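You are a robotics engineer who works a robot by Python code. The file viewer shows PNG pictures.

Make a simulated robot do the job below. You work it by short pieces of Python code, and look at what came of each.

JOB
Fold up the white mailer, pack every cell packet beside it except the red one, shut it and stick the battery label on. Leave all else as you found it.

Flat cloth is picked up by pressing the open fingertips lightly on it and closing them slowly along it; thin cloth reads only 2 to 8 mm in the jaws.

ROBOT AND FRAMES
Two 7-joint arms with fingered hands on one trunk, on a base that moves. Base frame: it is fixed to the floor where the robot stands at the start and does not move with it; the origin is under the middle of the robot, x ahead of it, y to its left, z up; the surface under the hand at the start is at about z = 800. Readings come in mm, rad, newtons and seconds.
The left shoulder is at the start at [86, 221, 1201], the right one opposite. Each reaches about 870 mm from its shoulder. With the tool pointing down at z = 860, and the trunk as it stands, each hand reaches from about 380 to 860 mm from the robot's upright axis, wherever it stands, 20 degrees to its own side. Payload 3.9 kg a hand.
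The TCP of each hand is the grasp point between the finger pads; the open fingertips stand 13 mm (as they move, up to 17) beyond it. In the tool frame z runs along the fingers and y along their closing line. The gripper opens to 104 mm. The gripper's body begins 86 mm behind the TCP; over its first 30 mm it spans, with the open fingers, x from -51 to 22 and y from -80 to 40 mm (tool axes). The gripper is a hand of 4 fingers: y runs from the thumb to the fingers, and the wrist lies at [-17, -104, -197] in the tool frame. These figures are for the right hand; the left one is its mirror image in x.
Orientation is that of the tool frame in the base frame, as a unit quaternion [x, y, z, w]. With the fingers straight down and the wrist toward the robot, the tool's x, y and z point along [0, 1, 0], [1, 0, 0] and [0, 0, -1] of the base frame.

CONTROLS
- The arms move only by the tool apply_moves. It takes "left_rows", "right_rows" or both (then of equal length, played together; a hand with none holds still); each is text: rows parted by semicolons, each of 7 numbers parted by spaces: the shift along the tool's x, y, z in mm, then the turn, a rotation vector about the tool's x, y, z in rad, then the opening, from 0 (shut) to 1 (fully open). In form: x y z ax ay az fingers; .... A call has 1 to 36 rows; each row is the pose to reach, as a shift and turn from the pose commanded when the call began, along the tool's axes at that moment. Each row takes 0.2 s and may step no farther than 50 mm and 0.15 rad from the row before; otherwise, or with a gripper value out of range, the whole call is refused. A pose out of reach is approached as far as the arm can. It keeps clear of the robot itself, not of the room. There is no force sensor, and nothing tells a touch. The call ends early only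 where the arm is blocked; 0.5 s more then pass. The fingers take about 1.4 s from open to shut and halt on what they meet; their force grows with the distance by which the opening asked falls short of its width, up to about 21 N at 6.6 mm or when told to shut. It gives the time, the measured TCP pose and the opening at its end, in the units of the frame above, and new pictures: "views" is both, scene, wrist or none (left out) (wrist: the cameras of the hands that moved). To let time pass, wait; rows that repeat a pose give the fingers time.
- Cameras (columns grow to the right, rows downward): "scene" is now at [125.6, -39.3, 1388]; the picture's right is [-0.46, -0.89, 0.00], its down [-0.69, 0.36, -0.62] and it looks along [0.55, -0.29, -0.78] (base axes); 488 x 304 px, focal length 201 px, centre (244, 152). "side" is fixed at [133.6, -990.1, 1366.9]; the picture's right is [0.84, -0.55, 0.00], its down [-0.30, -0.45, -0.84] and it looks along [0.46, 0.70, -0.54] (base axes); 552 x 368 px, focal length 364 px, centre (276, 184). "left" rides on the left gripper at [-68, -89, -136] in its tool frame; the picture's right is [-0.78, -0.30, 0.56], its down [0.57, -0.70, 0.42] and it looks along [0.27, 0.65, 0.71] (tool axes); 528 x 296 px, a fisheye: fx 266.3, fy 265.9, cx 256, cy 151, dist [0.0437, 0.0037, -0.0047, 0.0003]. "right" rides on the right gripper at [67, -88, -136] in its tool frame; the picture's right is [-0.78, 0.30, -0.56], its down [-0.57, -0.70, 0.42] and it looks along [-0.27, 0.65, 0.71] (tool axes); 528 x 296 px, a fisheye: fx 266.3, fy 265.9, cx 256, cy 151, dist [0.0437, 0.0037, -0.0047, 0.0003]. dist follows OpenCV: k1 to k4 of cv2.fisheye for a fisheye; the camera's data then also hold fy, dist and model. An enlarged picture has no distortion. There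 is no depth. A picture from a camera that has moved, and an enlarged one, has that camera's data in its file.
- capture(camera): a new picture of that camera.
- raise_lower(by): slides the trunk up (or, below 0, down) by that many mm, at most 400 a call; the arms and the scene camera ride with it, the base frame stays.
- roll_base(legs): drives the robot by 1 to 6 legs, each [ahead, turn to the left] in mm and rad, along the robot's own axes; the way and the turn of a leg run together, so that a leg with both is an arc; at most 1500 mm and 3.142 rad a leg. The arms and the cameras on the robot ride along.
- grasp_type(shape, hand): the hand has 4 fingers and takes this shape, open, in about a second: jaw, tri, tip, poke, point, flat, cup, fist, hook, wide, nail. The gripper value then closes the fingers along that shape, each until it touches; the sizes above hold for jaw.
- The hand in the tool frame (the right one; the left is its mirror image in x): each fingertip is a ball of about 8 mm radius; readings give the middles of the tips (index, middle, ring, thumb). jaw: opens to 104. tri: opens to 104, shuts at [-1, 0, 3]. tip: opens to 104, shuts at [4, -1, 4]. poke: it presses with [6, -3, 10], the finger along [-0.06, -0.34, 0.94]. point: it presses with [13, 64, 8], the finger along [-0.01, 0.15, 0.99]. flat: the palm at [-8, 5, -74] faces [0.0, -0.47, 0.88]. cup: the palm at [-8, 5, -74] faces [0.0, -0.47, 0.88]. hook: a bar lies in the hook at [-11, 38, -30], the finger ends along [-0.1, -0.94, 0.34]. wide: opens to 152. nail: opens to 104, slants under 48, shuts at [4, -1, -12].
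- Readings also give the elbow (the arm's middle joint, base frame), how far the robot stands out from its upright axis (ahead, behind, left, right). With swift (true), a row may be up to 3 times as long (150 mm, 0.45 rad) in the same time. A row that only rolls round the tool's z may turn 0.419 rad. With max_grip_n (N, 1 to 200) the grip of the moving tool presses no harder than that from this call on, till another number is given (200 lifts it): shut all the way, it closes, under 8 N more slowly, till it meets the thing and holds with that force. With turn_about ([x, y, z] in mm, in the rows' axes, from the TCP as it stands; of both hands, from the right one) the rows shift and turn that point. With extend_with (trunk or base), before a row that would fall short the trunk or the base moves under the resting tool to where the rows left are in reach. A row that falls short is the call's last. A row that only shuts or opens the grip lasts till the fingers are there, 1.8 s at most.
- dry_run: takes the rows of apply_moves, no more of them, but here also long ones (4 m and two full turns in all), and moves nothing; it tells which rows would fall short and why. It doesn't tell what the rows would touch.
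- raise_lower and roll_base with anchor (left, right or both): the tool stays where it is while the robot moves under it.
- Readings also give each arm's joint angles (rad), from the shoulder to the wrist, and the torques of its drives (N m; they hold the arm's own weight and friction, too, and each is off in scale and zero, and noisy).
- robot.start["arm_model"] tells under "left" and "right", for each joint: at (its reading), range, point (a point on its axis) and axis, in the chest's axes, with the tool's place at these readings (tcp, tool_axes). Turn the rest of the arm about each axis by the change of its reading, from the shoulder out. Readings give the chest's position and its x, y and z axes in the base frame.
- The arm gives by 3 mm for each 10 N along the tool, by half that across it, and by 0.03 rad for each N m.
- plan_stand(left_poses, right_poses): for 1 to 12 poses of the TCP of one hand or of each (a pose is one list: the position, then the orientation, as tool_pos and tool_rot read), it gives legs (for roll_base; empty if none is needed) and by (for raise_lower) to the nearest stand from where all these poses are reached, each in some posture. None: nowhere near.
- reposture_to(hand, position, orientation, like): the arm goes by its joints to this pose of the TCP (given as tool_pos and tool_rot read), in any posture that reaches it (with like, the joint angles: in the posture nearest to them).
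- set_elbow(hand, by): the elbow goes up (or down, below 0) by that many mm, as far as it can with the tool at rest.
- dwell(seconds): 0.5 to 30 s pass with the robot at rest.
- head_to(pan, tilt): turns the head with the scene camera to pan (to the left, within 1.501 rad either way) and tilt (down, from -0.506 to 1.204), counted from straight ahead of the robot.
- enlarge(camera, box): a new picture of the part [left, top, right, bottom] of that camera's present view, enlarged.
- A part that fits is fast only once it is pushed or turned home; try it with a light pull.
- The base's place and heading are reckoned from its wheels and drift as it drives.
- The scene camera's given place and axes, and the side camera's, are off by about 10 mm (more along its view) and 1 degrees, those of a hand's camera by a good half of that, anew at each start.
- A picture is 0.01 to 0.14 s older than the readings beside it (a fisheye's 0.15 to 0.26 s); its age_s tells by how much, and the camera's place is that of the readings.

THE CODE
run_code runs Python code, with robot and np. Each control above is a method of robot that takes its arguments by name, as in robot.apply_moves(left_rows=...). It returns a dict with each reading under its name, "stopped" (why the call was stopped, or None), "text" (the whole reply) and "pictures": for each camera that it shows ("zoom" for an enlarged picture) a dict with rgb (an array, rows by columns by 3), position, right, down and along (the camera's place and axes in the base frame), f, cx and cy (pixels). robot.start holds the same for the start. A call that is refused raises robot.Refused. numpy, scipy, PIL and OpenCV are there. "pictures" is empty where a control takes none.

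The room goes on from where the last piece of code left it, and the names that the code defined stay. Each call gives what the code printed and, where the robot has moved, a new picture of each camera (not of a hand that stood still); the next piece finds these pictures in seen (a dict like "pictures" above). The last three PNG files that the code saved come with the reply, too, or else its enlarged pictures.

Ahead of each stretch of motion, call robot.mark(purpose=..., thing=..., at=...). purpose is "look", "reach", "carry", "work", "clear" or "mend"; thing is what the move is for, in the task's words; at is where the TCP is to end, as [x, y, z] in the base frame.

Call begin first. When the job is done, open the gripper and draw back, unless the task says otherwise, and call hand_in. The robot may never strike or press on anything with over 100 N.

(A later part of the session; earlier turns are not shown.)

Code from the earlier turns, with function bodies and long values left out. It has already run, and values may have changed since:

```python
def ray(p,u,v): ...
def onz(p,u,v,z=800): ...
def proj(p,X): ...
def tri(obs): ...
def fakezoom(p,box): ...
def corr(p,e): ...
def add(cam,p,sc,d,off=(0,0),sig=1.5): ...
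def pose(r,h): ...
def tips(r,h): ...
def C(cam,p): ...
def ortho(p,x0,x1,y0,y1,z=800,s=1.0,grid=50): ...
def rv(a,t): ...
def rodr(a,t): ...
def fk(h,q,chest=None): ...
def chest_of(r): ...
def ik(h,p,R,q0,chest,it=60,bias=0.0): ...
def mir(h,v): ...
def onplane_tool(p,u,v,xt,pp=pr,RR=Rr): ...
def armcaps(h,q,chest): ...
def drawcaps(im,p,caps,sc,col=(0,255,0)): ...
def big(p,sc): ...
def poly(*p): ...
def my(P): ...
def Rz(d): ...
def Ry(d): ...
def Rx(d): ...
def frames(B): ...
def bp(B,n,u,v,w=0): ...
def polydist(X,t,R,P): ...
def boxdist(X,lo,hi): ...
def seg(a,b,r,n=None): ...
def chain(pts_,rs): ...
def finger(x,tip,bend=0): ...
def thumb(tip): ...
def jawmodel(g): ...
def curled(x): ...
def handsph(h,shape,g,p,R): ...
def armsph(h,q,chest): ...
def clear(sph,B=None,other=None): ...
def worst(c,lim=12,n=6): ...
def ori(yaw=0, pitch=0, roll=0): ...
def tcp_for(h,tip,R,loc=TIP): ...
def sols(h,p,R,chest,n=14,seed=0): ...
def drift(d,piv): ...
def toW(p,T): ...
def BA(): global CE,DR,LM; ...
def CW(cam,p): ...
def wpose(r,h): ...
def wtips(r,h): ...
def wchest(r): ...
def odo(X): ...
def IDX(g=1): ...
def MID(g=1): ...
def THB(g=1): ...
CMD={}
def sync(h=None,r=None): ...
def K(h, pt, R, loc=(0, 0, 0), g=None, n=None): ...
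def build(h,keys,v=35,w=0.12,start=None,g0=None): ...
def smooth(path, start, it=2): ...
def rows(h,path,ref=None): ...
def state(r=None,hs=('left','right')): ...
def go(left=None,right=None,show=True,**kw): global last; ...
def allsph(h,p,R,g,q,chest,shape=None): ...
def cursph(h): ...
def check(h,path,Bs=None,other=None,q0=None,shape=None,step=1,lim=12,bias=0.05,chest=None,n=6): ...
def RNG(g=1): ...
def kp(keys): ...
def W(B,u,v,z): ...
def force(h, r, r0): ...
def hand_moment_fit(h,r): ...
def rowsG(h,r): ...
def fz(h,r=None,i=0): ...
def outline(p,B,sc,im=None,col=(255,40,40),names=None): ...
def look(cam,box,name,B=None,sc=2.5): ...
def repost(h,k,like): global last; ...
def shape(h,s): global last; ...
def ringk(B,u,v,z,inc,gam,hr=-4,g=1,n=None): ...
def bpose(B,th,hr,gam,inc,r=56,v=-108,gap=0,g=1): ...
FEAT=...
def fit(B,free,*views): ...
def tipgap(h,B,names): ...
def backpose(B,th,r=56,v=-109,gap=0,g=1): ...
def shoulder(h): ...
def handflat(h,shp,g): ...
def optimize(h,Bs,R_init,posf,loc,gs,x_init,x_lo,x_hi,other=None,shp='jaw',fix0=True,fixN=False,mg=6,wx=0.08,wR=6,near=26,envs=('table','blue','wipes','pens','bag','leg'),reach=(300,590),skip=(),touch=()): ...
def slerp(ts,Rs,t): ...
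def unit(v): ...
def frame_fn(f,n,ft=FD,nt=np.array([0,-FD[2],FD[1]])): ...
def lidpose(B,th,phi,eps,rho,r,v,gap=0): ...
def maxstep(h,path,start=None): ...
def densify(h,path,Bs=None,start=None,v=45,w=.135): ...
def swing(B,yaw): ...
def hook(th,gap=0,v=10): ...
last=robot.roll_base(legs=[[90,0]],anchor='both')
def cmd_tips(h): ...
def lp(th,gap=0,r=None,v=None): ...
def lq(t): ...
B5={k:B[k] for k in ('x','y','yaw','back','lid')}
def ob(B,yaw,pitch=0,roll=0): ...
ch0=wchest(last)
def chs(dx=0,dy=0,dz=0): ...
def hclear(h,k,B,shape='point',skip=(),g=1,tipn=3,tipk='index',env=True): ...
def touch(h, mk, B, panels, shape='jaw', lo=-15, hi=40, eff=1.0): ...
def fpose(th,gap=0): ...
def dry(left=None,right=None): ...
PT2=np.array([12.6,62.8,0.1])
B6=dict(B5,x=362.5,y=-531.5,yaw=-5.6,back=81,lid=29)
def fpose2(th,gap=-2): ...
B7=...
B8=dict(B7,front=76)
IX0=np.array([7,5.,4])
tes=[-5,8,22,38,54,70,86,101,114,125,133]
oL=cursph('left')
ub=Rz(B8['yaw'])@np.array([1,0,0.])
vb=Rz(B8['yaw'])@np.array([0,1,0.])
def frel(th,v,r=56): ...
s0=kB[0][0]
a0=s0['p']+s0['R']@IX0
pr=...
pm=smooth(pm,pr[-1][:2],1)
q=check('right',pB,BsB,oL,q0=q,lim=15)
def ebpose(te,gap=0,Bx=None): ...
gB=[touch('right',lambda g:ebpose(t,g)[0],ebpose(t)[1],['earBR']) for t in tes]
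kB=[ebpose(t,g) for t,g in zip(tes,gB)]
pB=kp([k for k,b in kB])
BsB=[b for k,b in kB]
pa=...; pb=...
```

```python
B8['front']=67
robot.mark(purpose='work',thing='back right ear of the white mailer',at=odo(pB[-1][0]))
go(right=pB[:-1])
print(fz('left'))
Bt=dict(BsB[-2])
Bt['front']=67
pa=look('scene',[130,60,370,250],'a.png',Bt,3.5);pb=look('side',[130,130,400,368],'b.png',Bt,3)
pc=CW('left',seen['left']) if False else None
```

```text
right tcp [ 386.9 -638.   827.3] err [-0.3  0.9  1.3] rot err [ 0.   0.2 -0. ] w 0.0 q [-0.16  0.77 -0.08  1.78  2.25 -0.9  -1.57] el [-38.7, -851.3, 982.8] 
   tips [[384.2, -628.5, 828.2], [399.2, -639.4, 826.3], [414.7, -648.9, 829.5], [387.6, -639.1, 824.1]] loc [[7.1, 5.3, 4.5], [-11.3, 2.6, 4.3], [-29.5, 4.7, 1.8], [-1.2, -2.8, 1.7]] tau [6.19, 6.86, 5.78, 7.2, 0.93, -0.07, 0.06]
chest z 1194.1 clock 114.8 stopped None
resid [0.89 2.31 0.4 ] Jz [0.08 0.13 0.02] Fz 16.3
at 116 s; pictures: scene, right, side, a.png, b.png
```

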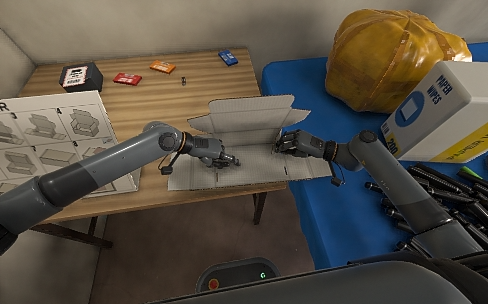

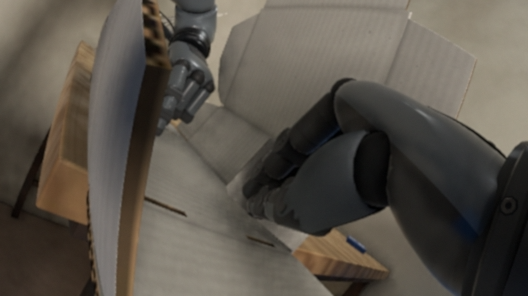

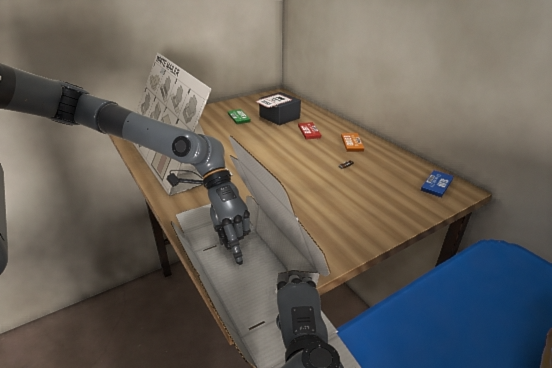

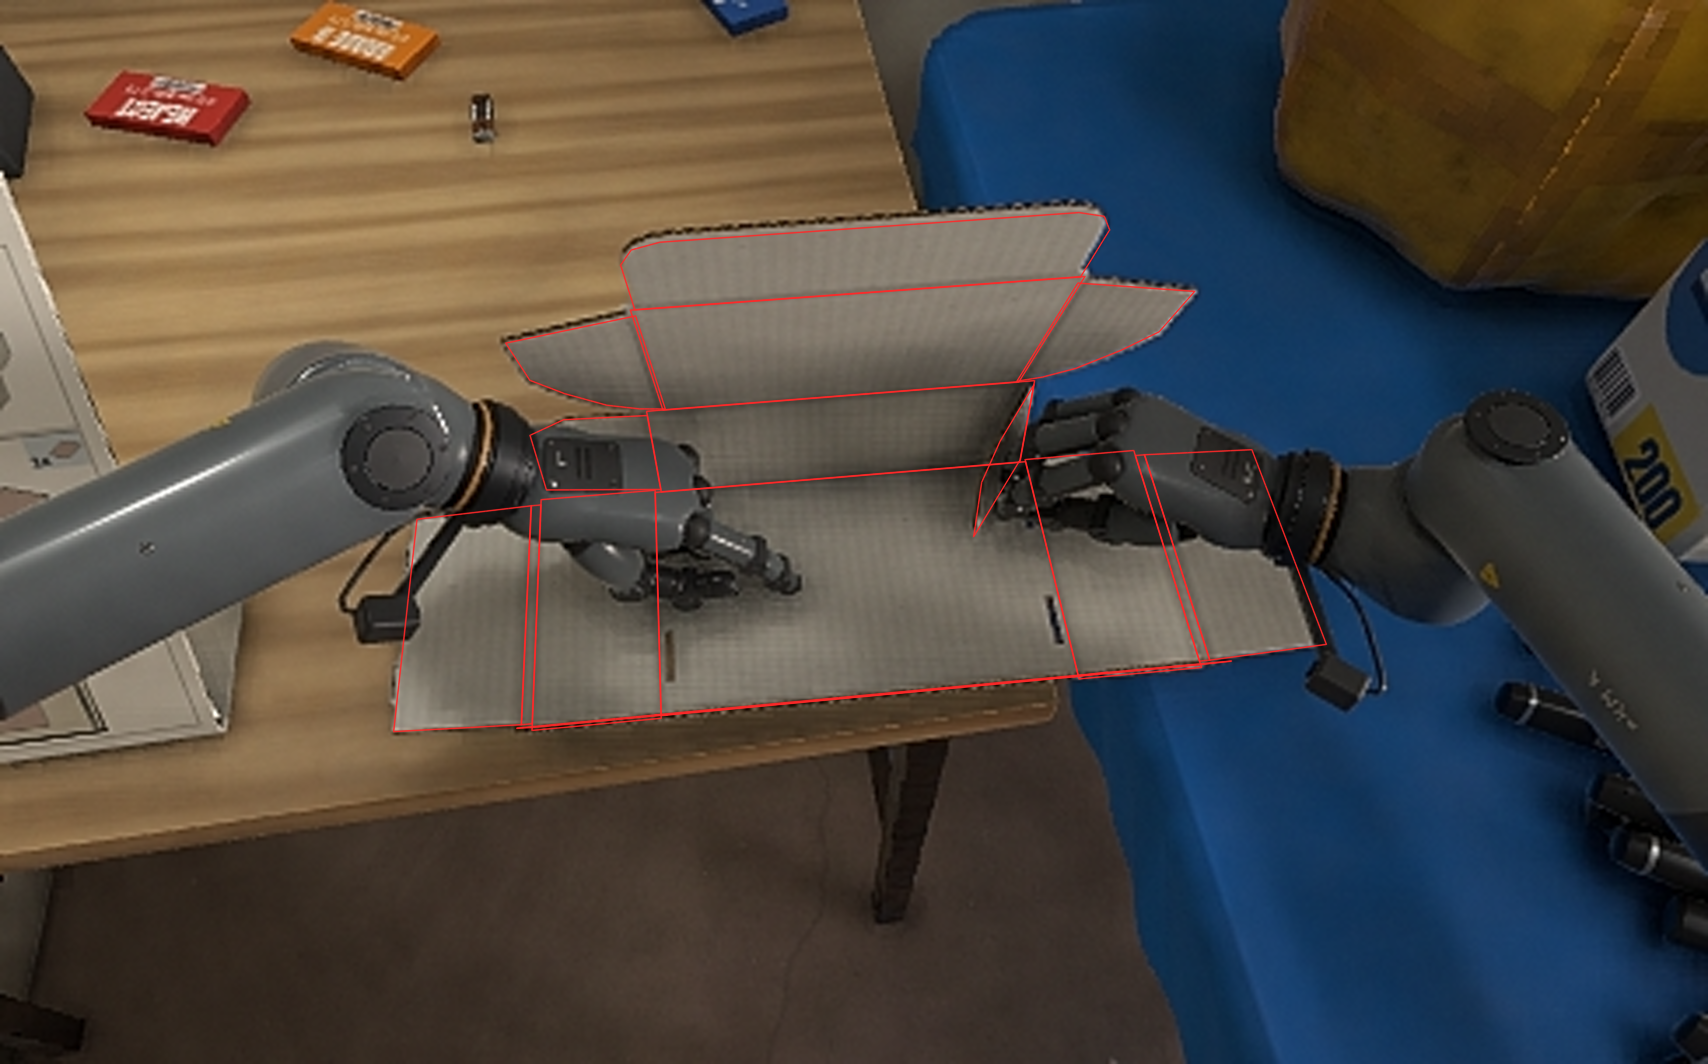

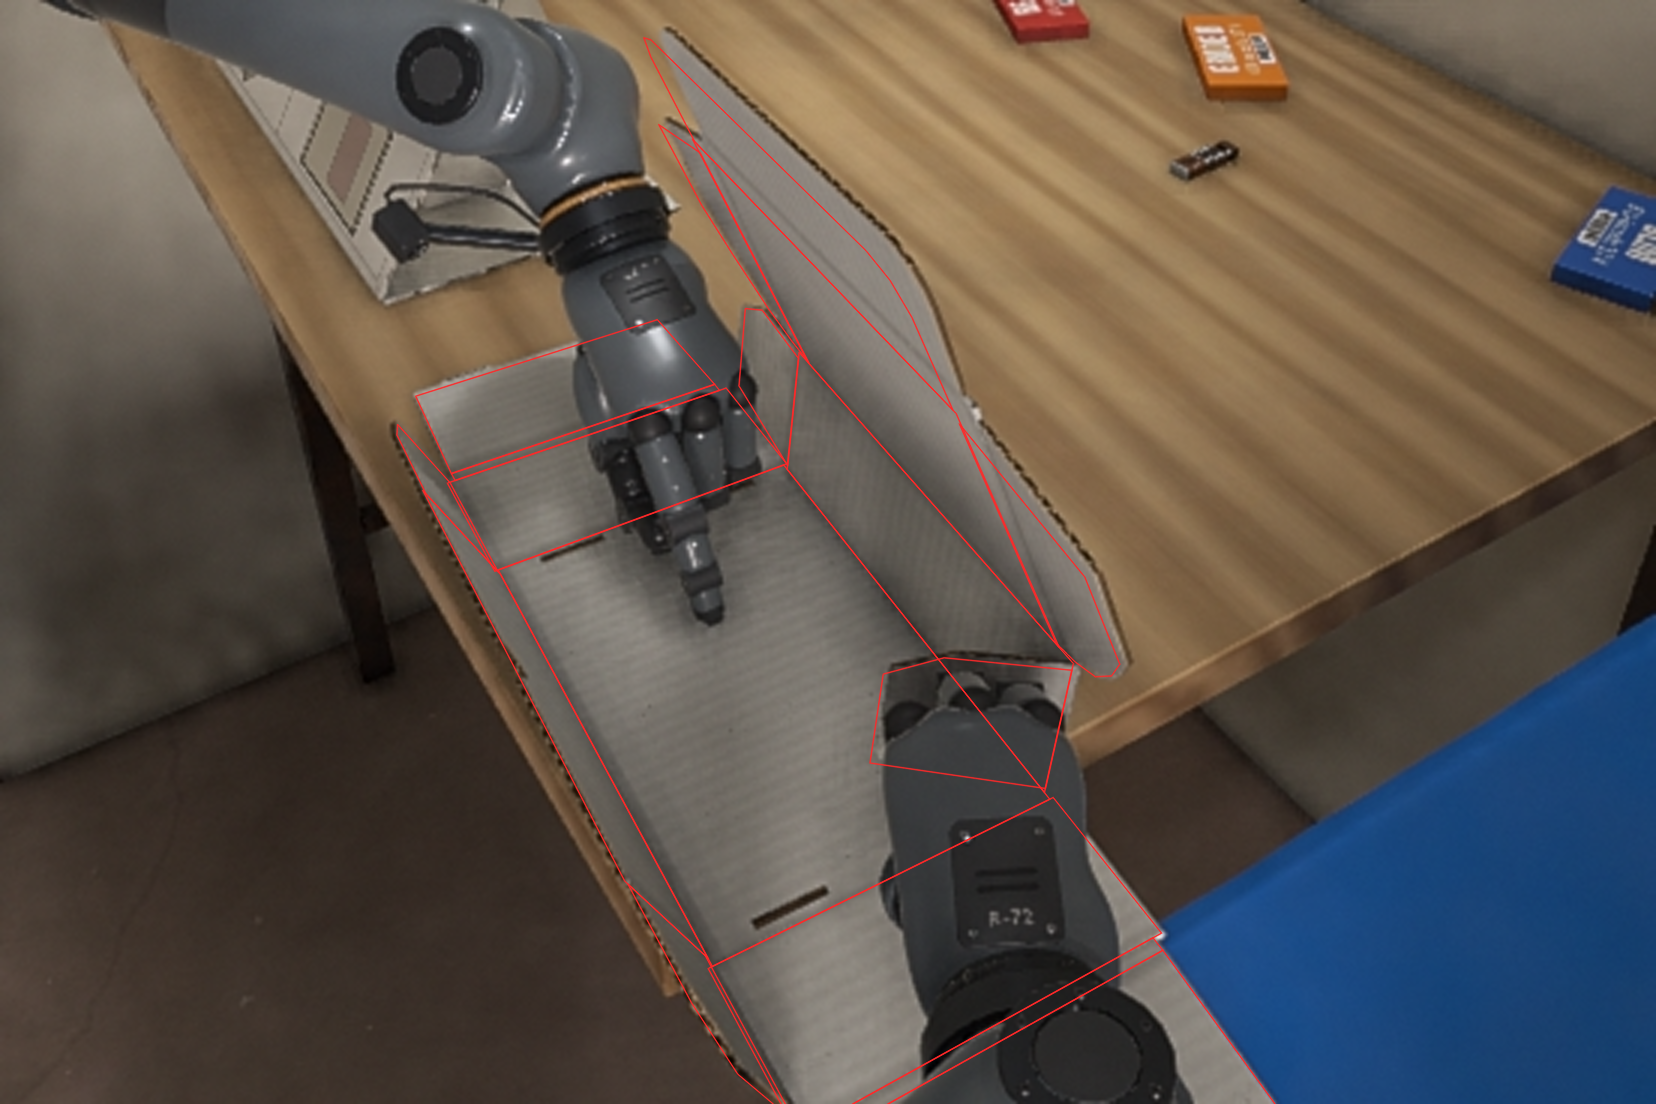

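```python
B9=dict(B8,front=67,earBR=63,back=83)
def efpose(te,gap=0):
    I=lambda a:float(np.interp(te,[0,45,90,135],a))
    Bx=dict(B9,earFR=te,front=I([72,73,67,62]));g=.75
    p=bp(Bx,'earFR',-101,-114.5-I([55,55,55,55]),-(9+gap))
    return K('right',p,ob(B8,I([68,74,82,90]),I([52,52,52,52])),THB(g),g=g,n=1),Bx
tef=[0,14,30,46,62,78,94,108,120,129]
gF=[touch('right',lambda g:efpose(t,g)[0],efpose(t)[1],['earFR']) for t in tef];print(np.round(gF,1))
kF=[efpose(t,g) for t,g in zip(tef,gF)];pE=kp([k for k,b in kF]);BsE=[b for k,b in kF]
s0=kF[0][0];a0=s0['p']+s0['R']@THB(.75);print((Rz(B8['yaw']).T@(a0-W(B8,0,0,0))).round())
pr=[pB[7],pB[5],(pB[4][0]-vb*14+[0,0,6],pB[4][1],0)]
pm=build('right',[K('right',W(B8,-5,-205,52),ob(B8,74,50),THB(.2),g=.2),K('right',W(B8,-75,-222,60),ob(B8,70,52),THB(.55),g=.55),K('right',a0-ub*26-vb*40+[0,0,14],s0['R'],THB(.75),g=.75),K('right',a0-ub*18,s0['R'],THB(.75),g=.75)],start=pr[-1][:2],g0=0,v=40)
pm=smooth(pm,pr[-1][:2],1)
oL=cursph('left')
print('release');q=check('right',pr,B9,oL,lim=15)
print('move');q=check('right',pm,B9,oL,q0=q,lim=22)
print('ear');q=check('right',pE,BsE,oL,q0=q,lim=20)
print(maxstep('right',pr+pm+pE));dry(right=pr+pm+pE)
```

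```text
[0.2 0.4 0.3 0.6 0.7 0.7 0.7 0.7 0.7 0.7]
[ -92. -169.   23.]
release
0 [ 383. -659.  826.] [-0.1  0.7  0.   1.7  2.2 -1.1 -1.6]  thumb/earBR:-11 ring/earBR:-8 mid/earBR:-5 thumb/outR:6 thumb/base:8 index/earBR:11
1 [ 389. -688.  826.] [-0.   0.7  0.1  1.6  2.2 -1.3 -1.6]  index/earBR:-9 mid/earBR:4 thumb/earBR:5 thumb/outR:6 thumb/brR:12
2 [ 397. -714.  832.] [ 0.   0.7  0.1  1.4  2.1 -1.4 -1.6]  thumb/outR:13 thumb/brR:14 thumb/inR:15
move
0 [ 374. -722.  850.] [-0.1  0.7  0.2  1.5  2.2 -1.4 -1.5]  index/earBR:15
1 [ 351. -728.  865.] [-0.1  0.7  0.3  1.6  2.2 -1.5 -1.5]  
2 [ 329. -731.  875.] [-0.2  0.6  0.3  1.7  2.2 -1.5 -1.5]  
3 [ 307. -732.  883.] [-0.3  0.6  0.4  1.8  2.2 -1.5 -1.4]  
4 [ 286. -730.  886.] [-0.4  0.5  0.4  1.9  2.2 -1.5 -1.4]  
5 [ 266. -722.  882.] [-0.5  0.5  0.5  2.   2.2 -1.5 -1.4]  thumb/earFR:19
6 [ 253. -709.  875.] [-0.5  0.4  0.5  2.   2.1 -1.5 -1.4]  thumb/earFR:18
7 [ 252. -692.  868.] [-0.5  0.4  0.4  2.   2.1 -1.5 -1.5]  thumb/earFR:14
8 [ 257. -672.  861.] [-0.5  0.4  0.4  2.1  2.  -1.4 -1.5]  thumb/earFR:13 index/front:20
ear
0 [ 275. -673.  861.] [-0.5  0.4  0.4  2.   2.  -1.4 -1.4]  thumb/earFR:-1 thumb/outR:15
1 [ 287. -675.  865.] [-0.4  0.4  0.4  2.   2.  -1.4 -1.4]  thumb/earFR:-1 thumb/outR:15
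2 [ 301. -672.  870.] [-0.3  0.4  0.3  1.9  2.  -1.4 -1.4]  thumb/earFR:-1 thumb/outR:19
3 [ 313. -665.  874.] [-0.3  0.4  0.3  1.9  2.  -1.5 -1.4]  thumb/earFR:-1
4 [ 322. -654.  878.] [-0.2  0.4  0.3  1.9  2.  -1.5 -1.4]  thumb/earFR:-1
5 [ 327. -641.  882.] [-0.2  0.5  0.2  1.9  2.  -1.5 -1.4]  thumb/earFR:-1
6 [ 329. -626.  885.] [-0.2  0.5  0.2  1.9  2.  -1.5 -1.4]  thumb/earFR:-1
7 [ 327. -612.  886.] [-0.1  0.5  0.2  1.9  2.  -1.5 -1.4]  thumb/earFR:-1
8 [ 323. -600.  886.] [-0.1  0.5  0.1  1.9  2.  -1.5 -1.4]  thumb/earFR:-1
9 [ 319. -592.  885.] [-0.1  0.5  0.1  1.9  2.  -1.5 -1.4]  thumb/earFR:-1
(30.2, 0.1)
dry: every row is in reach
at 118 s; pictures: scene, side
```

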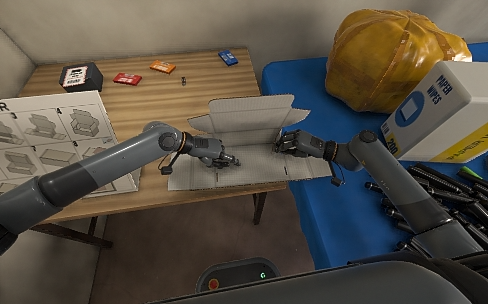

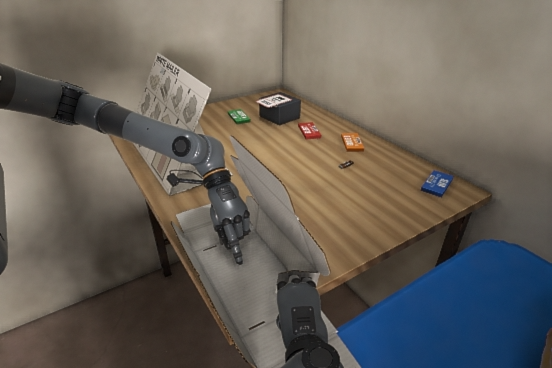

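```python
robot.mark(purpose='work',thing='front right ear of the white mailer',at=odo(pE[-1][0]))
go(right=pr+pm+pE)
print(fz('left'))
Bt=dict(BsE[-1])
pa=look('scene',[130,60,370,250],'a.png',Bt,3.5);pb=look('side',[130,130,400,368],'b.png',Bt,3)
```

```text
right tcp [ 318.4 -591.4  882.9] err [-0.2  0.5 -1.6] rot err [-0.1 -0.1 -0.2] w 78.9 q [-0.1   0.8  -0.08  1.86  2.32 -1.26 -1.52] el [-20.3, -858.5, 992.8] 
   tips [[310.2, -558.8, 916.4], [331.4, -560.3, 917.4], [354.5, -566.3, 919.8], [315.6, -618.3, 843.7]] loc [[10.8, 46.0, 4.3], [-10.4, 46.9, 4.0], [-34.0, 46.3, -0.6], [0.5, -47.5, 2.9]] tau [6.14, 7.15, 6.12, 6.94, 1.25, 0.07, 0.12]
chest z 1194.2 clock 122.9 stopped None
resid [0.97 2.11 0.36] Jz [0.08 0.13 0.02] Fz 15.3
at 123 s; pictures: scene, right, side, a.png, b.png
```

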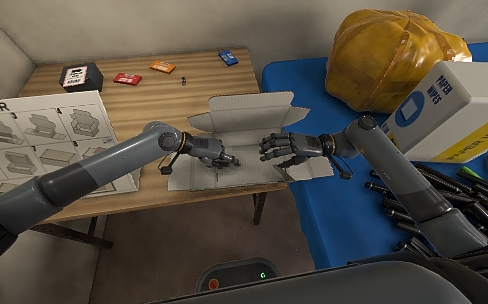

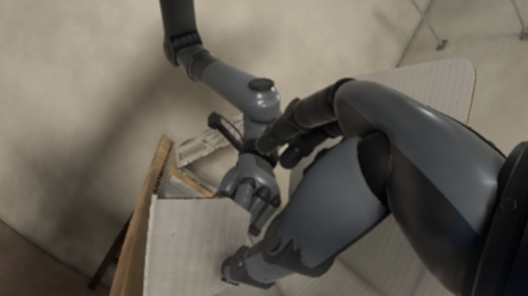

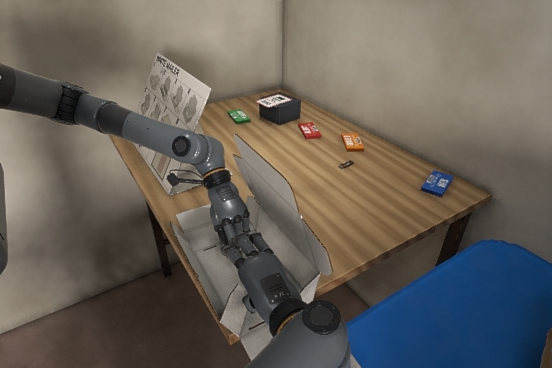

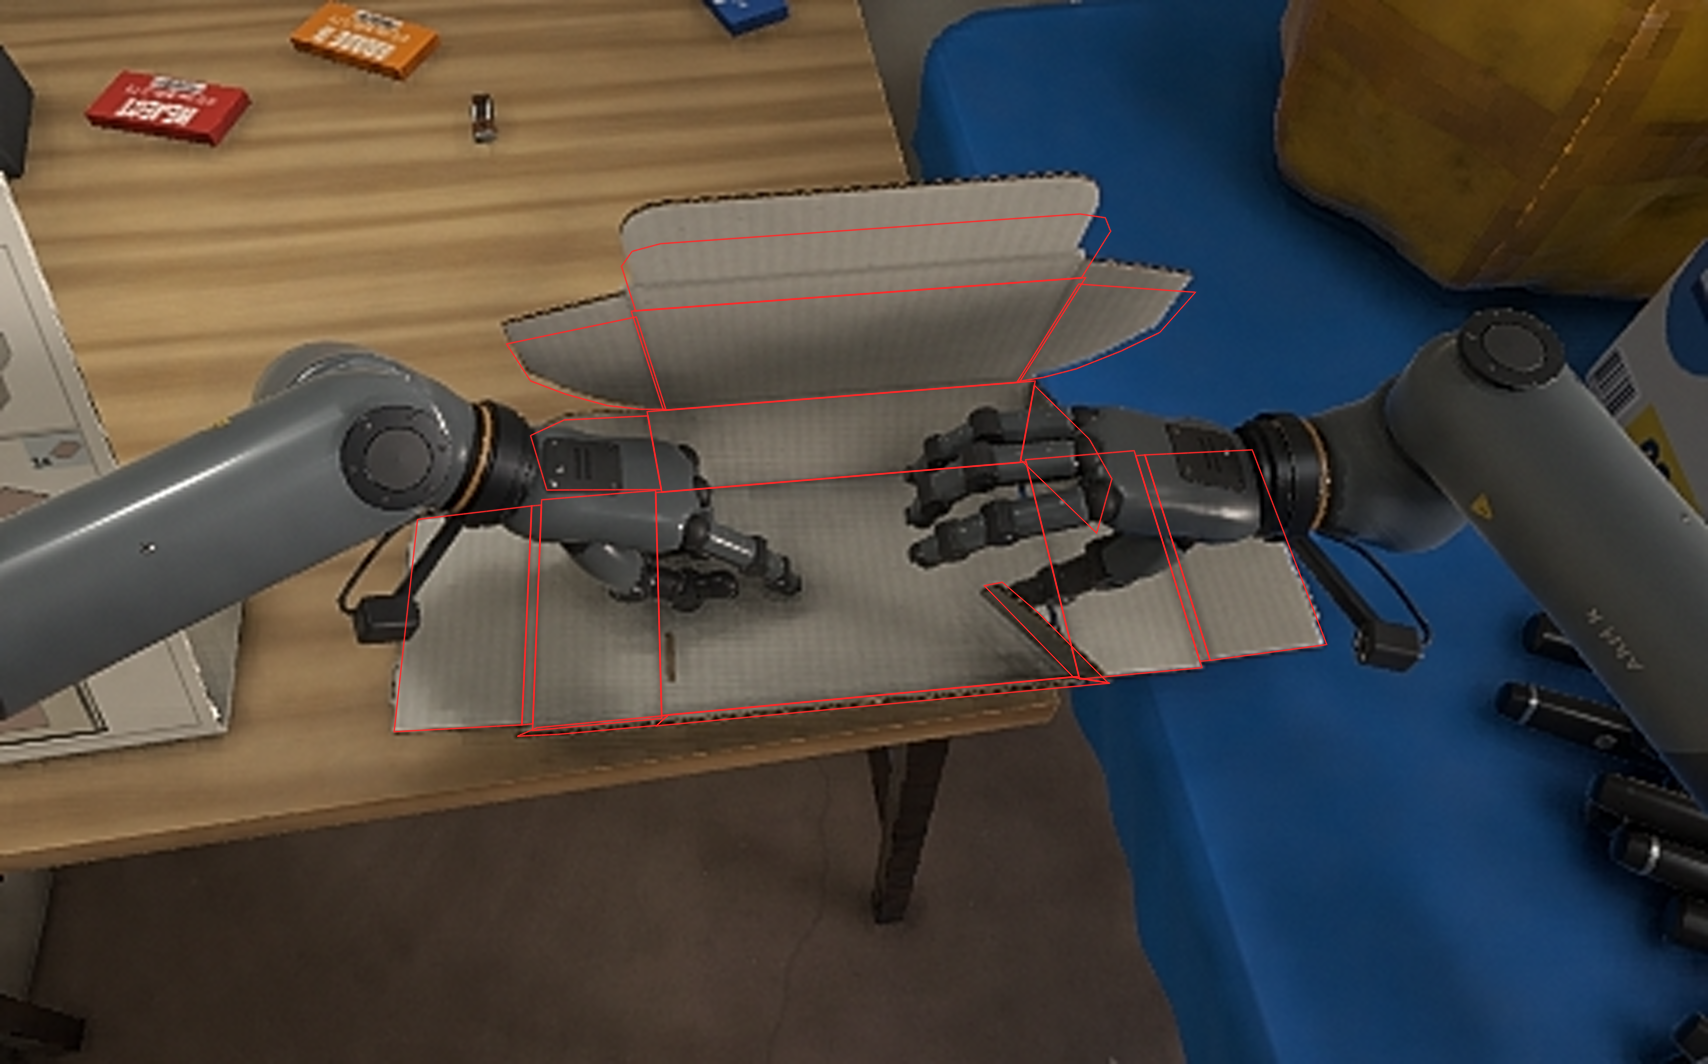

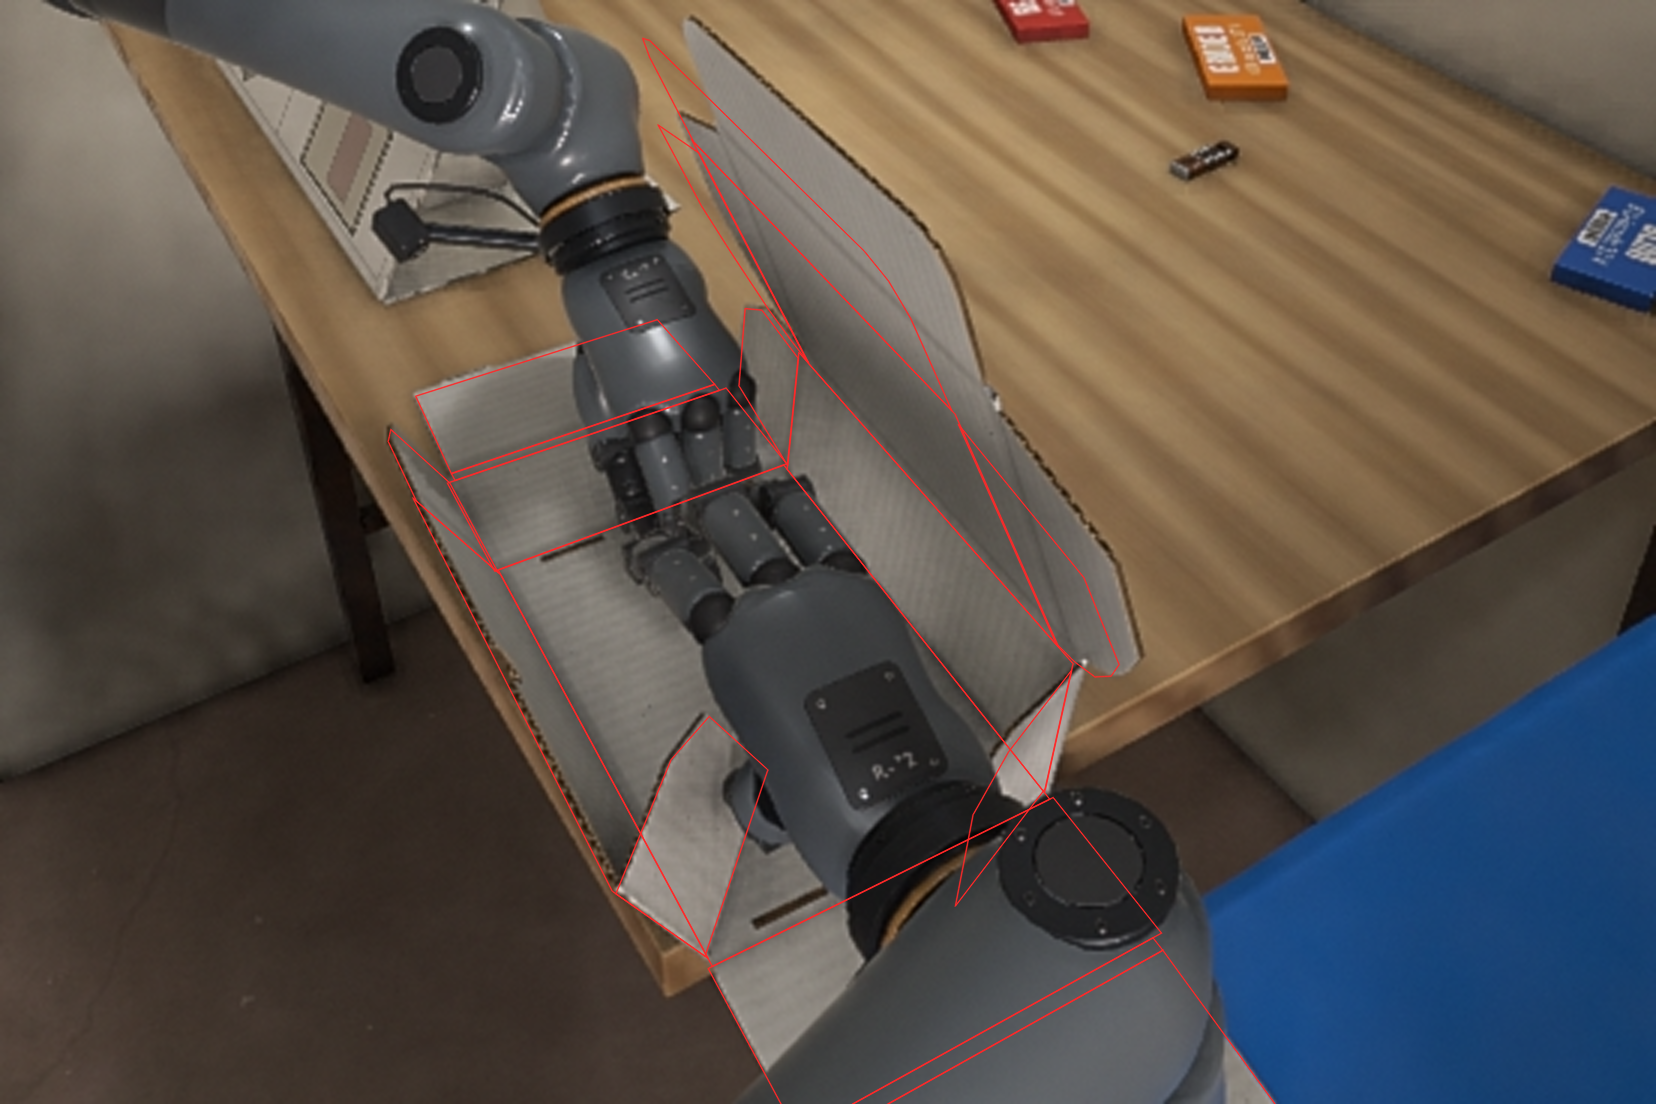

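```python
Bx=fit(dict(B9,earFR=128,front=63),['back','lid'],(pa,{'dustL':(502,325),'dustR':(1192,272),'backR':(1034,378)}),(pb,{'dustL':(680,112),'backR':(1084,662)}))
B10=dict(B9,back=Bx['back'],lid=Bx['lid'],earFR=65,earBR=68)
Bl=dict(B10,back=77.5,lid=21)
tipL=wtips(last,'left')[0];print('left tip',Rz(B10['yaw']).T@(tipL-W(B10,0,0,0)))
qL=np.array(last['left_joint angles'])
pm_,Rm_=wpose(last,'left')
for dy in (0,4,8,12,16):
    R=Rz(-dy)@Rm_;p=tipL+Rz(-dy)@(pm_-tipL);q,e=ik('left',p,R,qL,wchest(last),bias=.05)
    print(dy,q.round(2),round(e),worst(clear(allsph('left',p,R,1,q,wchest(last)),Bl),14,8))
def sw(phi,psi,B=None): return dict(B or Bl,outR=phi,brR=psi*.55,inR=psi*.45)
def spose(phi,psi,gap=0,s=250,u=-30,yaw=60,pitch=50,g=.75,loc=None):
    Bx=sw(phi,psi)
    return K('right',bp(Bx,'inR',u,-s,-(9+gap)),ob(B10,yaw,pitch),THB(g) if loc is None else loc,g=g,n=1),Bx
def s1(phi,gap=0):
    I=lambda a:float(np.interp(phi,[0,20,45,70,92],a))
    return spose(phi,0,gap,s=I([254,253,252,252,253]),u=I([-32,-30,-26,-22,-20]),yaw=I([58,62,70,78,84]),pitch=I([52,52,52,52,52]))
phs=[0,8,18,29,40,51,62,72,82,92]
g1=[touch('right',lambda g:s1(t,g)[0],s1(t)[1],['inR','outR']) for t in phs];print(np.round(g1,1))
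k1=[s1(t,g) for t,g in zip(phs,g1)];pS=kp([k for k,b in k1]);BsS=[b for k,b in k1]
k0=s1(0,g1[0]+5)[0];a0=k0['p']+k0['R']@THB(.75)
pr=[pE[7],pE[5],(pE[4][0]-vb*16,pE[4][1],.75)]
pm=build('right',[K('right',W(B10,-40,-250,36),ob(B10,66,50),THB(.75),g=.75),K('right',a0-vb*38-ub*10+[0,0,22],k0['R'],THB(.75),g=.75),K('right',a0-vb*22-ub*8,k0['R'],THB(.75),g=.75),dict(k0,n=1)],start=pr[-1][:2],g0=.75,v=36)
pm=smooth(pm,pr[-1][:2],1)
print('release');q=check('right',pr,B10,oL,lim=15)
print('move');q=check('right',pm,B10,oL,q0=q,lim=35)
print('lift');q=check('right',pS,BsS,oL,q0=q,lim=35)
print(maxstep('right',pr+pm+pS));dry(right=pr+pm+pS)
```

```text
{'back': 79.1, 'lid': 27.7} rms px 1.5 []
left tip [-2.93 39.82  7.92]
0 [ 0.66  0.83 -1.03  1.85  1.57 -0.79 -0.81] 0 index/base:-6 index/table:-3 thumb/base:9 thumb/table:11
4 [ 0.69  0.8  -1.02  1.79  1.64 -0.85 -0.91] 0 index/base:-6 index/table:-3 thumb/base:9 thumb/table:11
8 [ 0.72  0.76 -1.01  1.73  1.71 -0.91 -1.01] 0 index/base:-6 index/table:-3 palm/dustL:8 thumb/base:9 wrist/dustL:9 thumb/table:11
12 [ 0.75  0.73 -1.01  1.66  1.76 -0.98 -1.09] 0 index/base:-6 index/table:-3 palm/dustL:-2 wrist/dustL:-1 thumb/base:9 thumb/table:11
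16 [ 0.78  0.69 -1.    1.6   1.8  -1.05 -1.17] 0 wrist/dustL:-11 palm/dustL:-11 index/base:-6 index/table:-3 fore/dustL:8 thumb/base:9 palm/lid:11 ring/back:11
[13.2 10.   5.8  1.3  0.1  0.3  0.4  0.4  0.5  0.7]
release
0 [ 327. -612.  886.] [-0.1  0.7  0.   1.9  2.3 -1.3 -1.5]  thumb/earFR:-10
1 [ 327. -641.  882.] [-0.2  0.7  0.1  1.9  2.2 -1.3 -1.5]  thumb/earFR:-8
2 [ 321. -670.  878.] [-0.3  0.6  0.2  1.8  2.2 -1.4 -1.5]  
move
0 [ 322. -699.  876.] [-0.3  0.6  0.3  1.8  2.2 -1.4 -1.5]  thumb/brR:26 thumb/inR:26 thumb/outR:27 index/earFR:27 mid/earFR:33
1 [ 323. -728.  875.] [-0.3  0.6  0.4  1.8  2.2 -1.4 -1.4]  thumb/inR:25 index/earFR:28 thumb/brR:33
2 [ 323. -755.  868.] [-0.3  0.6  0.4  1.8  2.1 -1.4 -1.5]  thumb/inR:19
3 [ 322. -779.  853.] [-0.3  0.5  0.5  1.7  2.1 -1.5 -1.5]  thumb/inR:5 wrist/pens:29
4 [ 322. -792.  833.] [-0.3  0.5  0.5  1.6  2.1 -1.5 -1.5]  wrist/pens:6 thumb/inR:8 palm/pens:19 thumb/blue:25
5 [ 326. -784.  818.] [-0.3  0.4  0.5  1.6  2.1 -1.5 -1.6]  wrist/pens:-11 palm/pens:6 thumb/blue:9 thumb/inR:13
6 [ 334. -764.  812.] [-0.3  0.4  0.5  1.6  2.  -1.4 -1.6]  wrist/pens:-16 thumb/inR:1 palm/pens:2 thumb/blue:4 wrist/blue:33
lift
0 [ 334. -764.  817.] [-0.3  0.4  0.5  1.6  2.  -1.4 -1.5]  wrist/pens:-11 thumb/inR:-1 palm/pens:7 thumb/blue:9
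1 [ 334. -765.  839.] [-0.3  0.4  0.5  1.7  2.  -1.5 -1.5]  thumb/inR:-1 wrist/pens:11 palm/pens:29 thumb/blue:31
2 [ 334. -760.  867.] [-0.3  0.4  0.5  1.8  2.  -1.5 -1.4]  thumb/inR:-1
3 [ 335. -749.  895.] [-0.2  0.5  0.5  1.8  2.1 -1.5 -1.3]  thumb/inR:-1
4 [ 336. -735.  918.] [-0.2  0.5  0.5  1.9  2.1 -1.5 -1.3]  thumb/inR:-1
5 [ 338. -717.  937.] [-0.2  0.5  0.5  1.9  2.1 -1.5 -1.2]  thumb/inR:-1
6 [ 339. -696.  953.] [-0.2  0.5  0.4  1.9  2.1 -1.5 -1.2]  thumb/inR:-1
7 [ 340. -675.  964.] [-0.1  0.5  0.4  2.   2.1 -1.5 -1.2]  thumb/inR:-1
8 [ 341. -653.  971.] [-0.1  0.5  0.3  2.   2.1 -1.5 -1.1]  thumb/inR:-1
9 [ 342. -629.  974.] [-0.1  0.5  0.3  2.   2.1 -1.5 -1.1]  thumb/inR:-1
(30.6, 0.093)
dry: every row is in reach
at 123 s; pictures: scene, side
```

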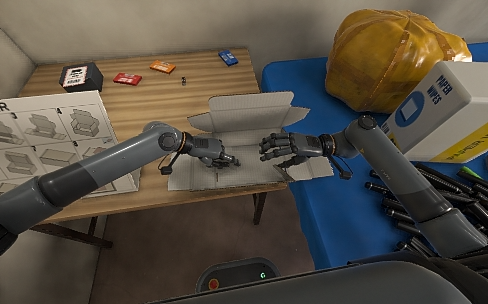

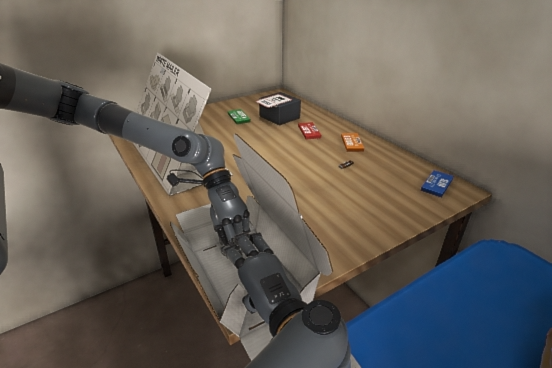

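```python
q=np.array(last['right_joint angles'])
for s in (215,235):
 for yaw in (20,30,40):
  for pitch in (48,54,60):
      mk=lambda gp:spose(0,0,gp,s=s,u=-63,yaw=yaw,pitch=pitch)[0]
      gp=touch('right',mk,sw(0,0),['inR','outR']);k=mk(gp+5)
      q1,e=ik('right',k['p'],k['R'],q,ch0,it=80,bias=.1)
      c=clear(allsph('right',k['p'],k['R'],.75,q1,ch0),sw(0,0))
      print(s,yaw,pitch,'gap %.1f'%gp,q1.round(2),'e%.0f'%e,worst(c,40,5))
pz=look('scene',[330,100,488,304],'a.png',None,3.5)
for uv in []: pass
```

```text
215 20 48 gap 11.8 [-0.73  0.37  0.18  2.16  2.03 -0.43 -1.6 ] e0 thumb/inR:3 thumb/blue:5 thumb/brR:17 thumb/outR:22 index/earFR:31
215 20 54 gap 8.4 [-0.71  0.2   0.27  2.11  2.12 -0.62 -1.74] e0 thumb/inR:2 thumb/blue:8 thumb/brR:17 thumb/outR:22 wrist/blue:31
215 20 60 gap 5.4 [-0.69  0.09  0.34  2.04  2.2  -0.78 -1.86] e0 thumb/inR:2 thumb/blue:12 wrist/blue:14 thumb/brR:17 thumb/outR:22
215 30 48 gap 13.0 [-0.67  0.42  0.23  2.08  2.07 -0.63 -1.59] e0 thumb/inR:2 thumb/blue:4 thumb/brR:20 index/earFR:20 wrist/pens:21
215 30 54 gap 10.1 [-0.65  0.29  0.3   2.03  2.15 -0.79 -1.71] e0 thumb/inR:3 thumb/blue:7 wrist/pens:9 thumb/brR:20 index/earFR:23
215 30 60 gap 6.7 [-0.62  0.19  0.36  1.96  2.21 -0.92 -1.8 ] e0 wrist/pens:2 thumb/inR:2 thumb/blue:10 wrist/blue:12 thumb/brR:18
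215 40 48 gap 15.9 [-0.6   0.47  0.25  1.99  2.11 -0.83 -1.6 ] e0 thumb/blue:1 wrist/pens:1 thumb/inR:1 index/earFR:11 thumb/brR:23
215 40 54 gap 11.5 [-0.58  0.37  0.32  1.94  2.18 -0.95 -1.69] e0 wrist/pens:-13 thumb/inR:2 thumb/blue:5 index/earFR:15 thumb/brR:22
215 40 60 gap 8.7 [-0.55  0.29  0.37  1.87  2.24 -1.07 -1.76] e0 wrist/pens:-26 thumb/inR:3 thumb/blue:8 wrist/blue:10 thumb/brR:20
235 20 48 gap 11.0 [-0.72  0.37  0.23  2.13  2.05 -0.48 -1.59] e0 thumb/inR:3 thumb/blue:6 wrist/pens:29 index/inR:33 mid/inR:33
235 20 54 gap 6.8 [-0.7   0.22  0.32  2.08  2.13 -0.66 -1.72] e0 thumb/inR:2 thumb/blue:10 wrist/pens:20 wrist/blue:33 thumb/brR:34
235 20 60 gap 5.1 [-0.67  0.11  0.39  2.01  2.21 -0.81 -1.83] e0 thumb/inR:3 thumb/blue:12 wrist/pens:14 wrist/blue:14 thumb/brR:34
235 30 48 gap 12.2 [-0.66  0.42  0.28  2.05  2.09 -0.68 -1.59] e0 thumb/inR:2 thumb/blue:5 wrist/pens:8 index/brR:32 mid/inR:32
235 30 54 gap 9.0 [-0.64  0.3   0.35  1.99  2.16 -0.83 -1.69] e0 wrist/pens:-6 thumb/inR:2 thumb/blue:8 wrist/blue:30 palm/pens:31
235 30 60 gap 5.4 [-0.6   0.21  0.41  1.93  2.23 -0.96 -1.78] e0 wrist/pens:-17 thumb/inR:2 thumb/blue:12 wrist/blue:14 palm/pens:23
235 40 48 gap 13.7 [-0.59  0.48  0.3   1.96  2.13 -0.87 -1.6 ] e0 wrist/pens:-3 thumb/inR:1 thumb/blue:3 palm/pens:27 index/outR:30
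235 40 54 gap 10.7 [-0.56  0.39  0.36  1.9   2.19 -1.   -1.68] e0 wrist/pens:-20 thumb/inR:2 thumb/blue:6 palm/pens:17 wrist/blue:29
235 40 60 gap 8.0 [-0.53  0.31  0.41  1.83  2.25 -1.11 -1.75] e0 wrist/pens:-38 thumb/inR:3 palm/pens:6 thumb/blue:9 wrist/blue:11
at 123 s; pictures: a.png
```

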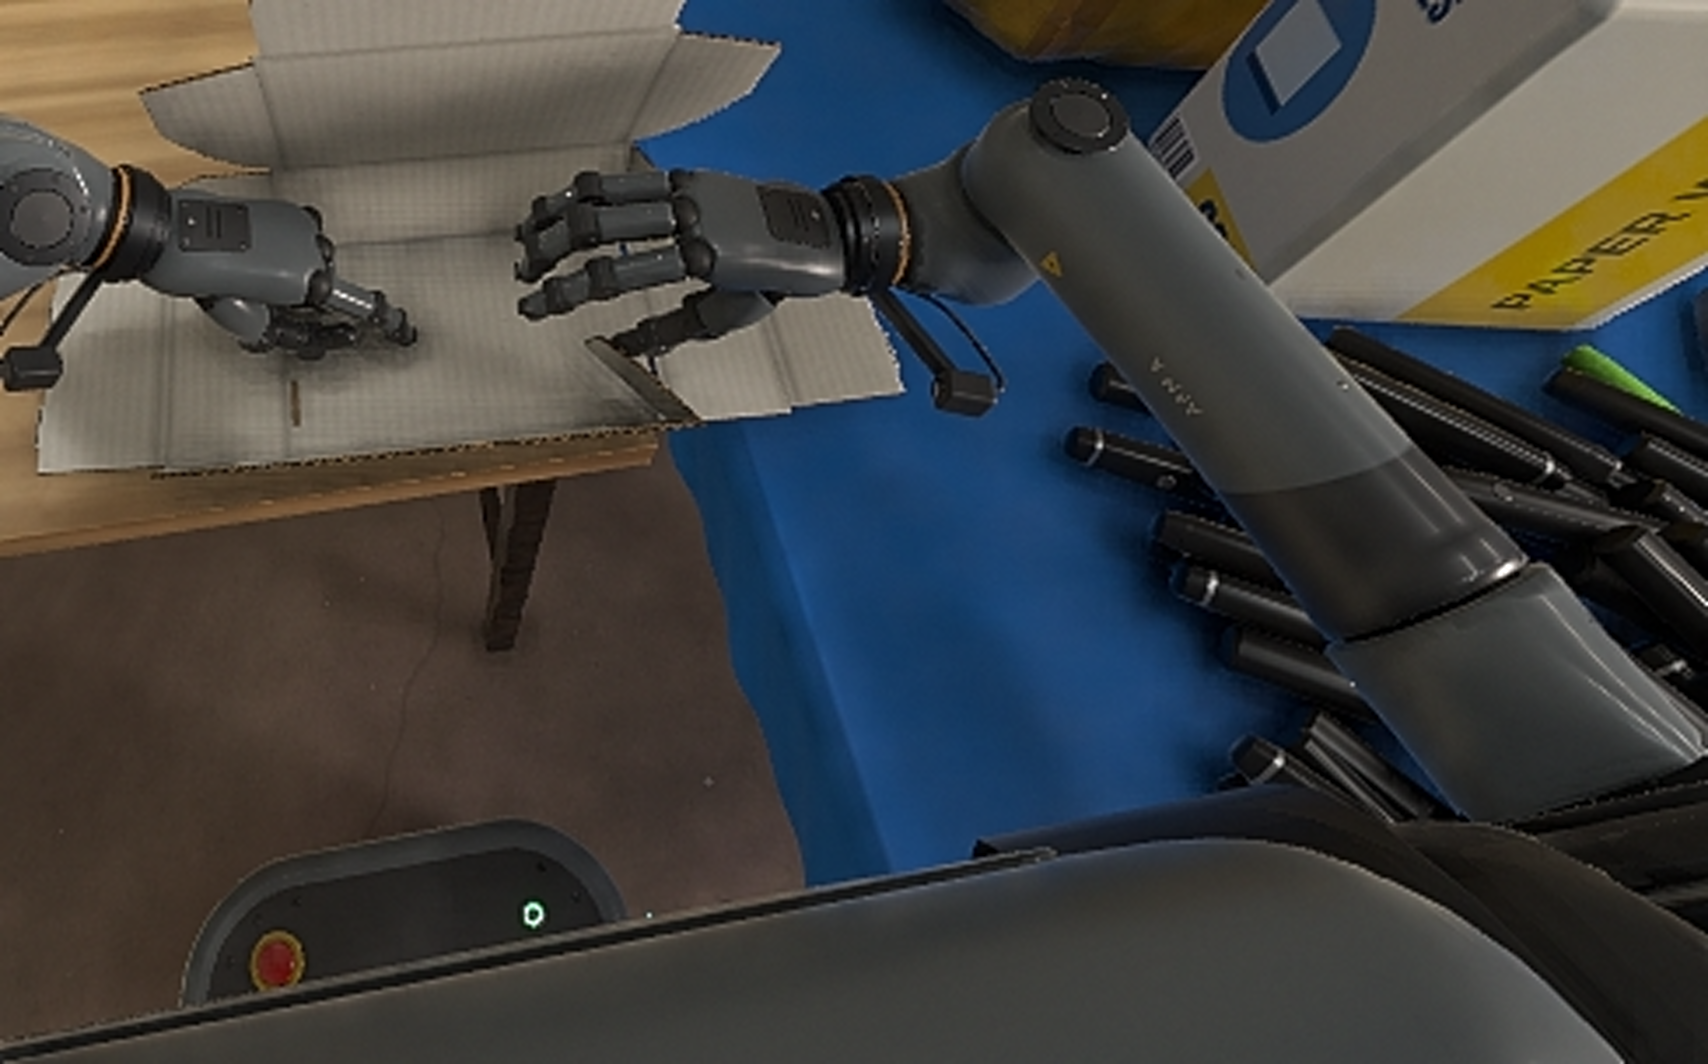

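```python
def s1(phi,gap=0):
    I=lambda a:float(np.interp(phi,[0,20,45,70,92],a))
    return spose(phi,0,gap,s=I([215,222,238,250,253]),u=I([-63,-60,-46,-30,-22]),yaw=I([20,30,50,70,84]),pitch=I([55,55,54,53,52]))
phs=[0,7,16,26,36,46,55,64,73,82,90]
g1=[touch('right',lambda g:s1(t,g)[0],s1(t)[1],['inR','outR']) for t in phs];print(np.round(g1,1))
k1=[s1(t,g) for t,g in zip(phs,g1)];pS=kp([k for k,b in k1]);BsS=[b for k,b in k1]
k0=s1(0,g1[0]+3)[0];a0=k0['p']+k0['R']@THB(.75)
pr=[pE[7],pE[5],(pE[4][0]-vb*16,pE[4][1],.75)]
pm=build('right',[K('right',W(B10,-85,-195,38),ob(B10,50,50),THB(.75),g=.75),K('right',a0-ub*42+[0,0,22],ob(B10,28,53),THB(.75),g=.75),K('right',a0-ub*24+[0,0,2],k0['R'],THB(.75),g=.75)],start=pr[-1][:2],g0=.75,v=36,w=.125)
pm=smooth(pm,pr[-1][:2],1)+kp([dict(k0,p=k0['p']-ub*10),k0])
print('move');q=check('right',pm,B10,oL,lim=25)
print('lift');q=check('right',pS,BsS,oL,q0=q,lim=30)
print(maxstep('right',pr+pm+pS))
# left: turn about the fingertip
pc,Rc=CMD['left'];tc=pc+Rc@mir('left',PT2)
pLl=[(tc+Rz(-d)@(pc-tc),Rz(-d)@Rc,1.) for d in np.linspace(0,11.5,9)[1:]]
okk=dry(right=pr+pm+pS,left=pLl)
```

```text
[7.9 8.4 7.9 7.9 6.7 0.1 0.3 0.4 0.5 0.5 0.6]
move
0 [ 313. -678.  877.] [-0.4  0.7  0.2  1.9  2.3 -1.2 -1.5]  
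1 [ 305. -686.  876.] [-0.5  0.6  0.3  2.   2.2 -1.1 -1.5]  
2 [ 297. -695.  876.] [-0.6  0.5  0.3  2.1  2.1 -1.1 -1.5]  index/earFR:23
3 [ 290. -703.  873.] [-0.6  0.4  0.4  2.2  2.1 -1.  -1.4]  index/earFR:19 mid/earFR:23 thumb/outR:24
4 [ 285. -710.  867.] [-0.7  0.3  0.4  2.2  2.  -1.  -1.5]  index/earFR:16 thumb/outR:21 thumb/inR:22 thumb/brR:22 mid/earFR:23
5 [ 281. -717.  858.] [-0.7  0.2  0.4  2.2  2.  -1.  -1.5]  index/earFR:15 thumb/inR:19 thumb/outR:19 thumb/brR:20
6 [ 276. -725.  850.] [-0.7  0.1  0.4  2.2  1.9 -1.  -1.5]  thumb/inR:19 index/earFR:21 thumb/brR:21 thumb/outR:22
7 [ 275. -731.  842.] [-0.7  0.   0.4  2.2  1.9 -0.9 -1.6]  thumb/inR:18 thumb/brR:23 thumb/outR:24
8 [ 281. -735.  832.] [-0.7 -0.   0.4  2.2  1.9 -0.9 -1.6]  thumb/inR:14 thumb/brR:20 thumb/outR:22 thumb/blue:23
9 [ 290. -737.  823.] [-0.7 -0.1  0.4  2.2  1.9 -0.9 -1.7]  thumb/inR:13 thumb/blue:13 thumb/brR:20 thumb/outR:22
10 [ 304. -738.  821.] [-0.7 -0.   0.4  2.1  1.9 -0.8 -1.7]  thumb/inR:8 thumb/blue:11 thumb/brR:18 thumb/outR:22
11 [ 314. -739.  821.] [-0.7 -0.   0.4  2.1  1.9 -0.8 -1.7]  thumb/inR:1 thumb/blue:11 thumb/brR:17 thumb/outR:21
lift
0 [ 314. -739.  824.] [-0.7 -0.   0.4  2.1  1.9 -0.8 -1.6]  thumb/inR:-1 thumb/blue:14 thumb/brR:15 thumb/outR:20
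1 [ 314. -741.  835.] [-0.7  0.   0.4  2.1  1.9 -0.8 -1.6]  thumb/inR:-1 thumb/brR:18 thumb/outR:23 thumb/blue:26 wrist/pens:29
2 [ 315. -742.  853.] [-0.6  0.1  0.4  2.2  1.9 -0.9 -1.5]  thumb/inR:-1 thumb/brR:20 thumb/outR:25 wrist/pens:29
3 [ 317. -740.  873.] [-0.6  0.2  0.5  2.2  1.9 -1.  -1.4]  thumb/inR:-1 thumb/brR:24 thumb/outR:29
4 [ 321. -735.  895.] [-0.5  0.2  0.5  2.1  2.  -1.1 -1.4]  thumb/inR:-1 thumb/brR:29
5 [ 325. -721.  920.] [-0.4  0.3  0.5  2.1  2.  -1.2 -1.3]  thumb/inR:-1
6 [ 329. -708.  937.] [-0.4  0.4  0.5  2.1  2.  -1.3 -1.2]  thumb/inR:-1
7 [ 333. -692.  952.] [-0.3  0.4  0.5  2.1  2.  -1.3 -1.2]  thumb/inR:-1
8 [ 336. -674.  963.] [-0.2  0.5  0.4  2.1  2.1 -1.4 -1.2]  thumb/inR:-1
9 [ 338. -653.  970.] [-0.2  0.5  0.4  2.   2.1 -1.4 -1.1]  thumb/inR:-1
10 [ 340. -634.  974.] [-0.1  0.5  0.3  2.   2.1 -1.5 -1.1]  thumb/inR:-1
(30.3, 0.14)
dry: every row is in reach
at 123 s; pictures: scene, side
```

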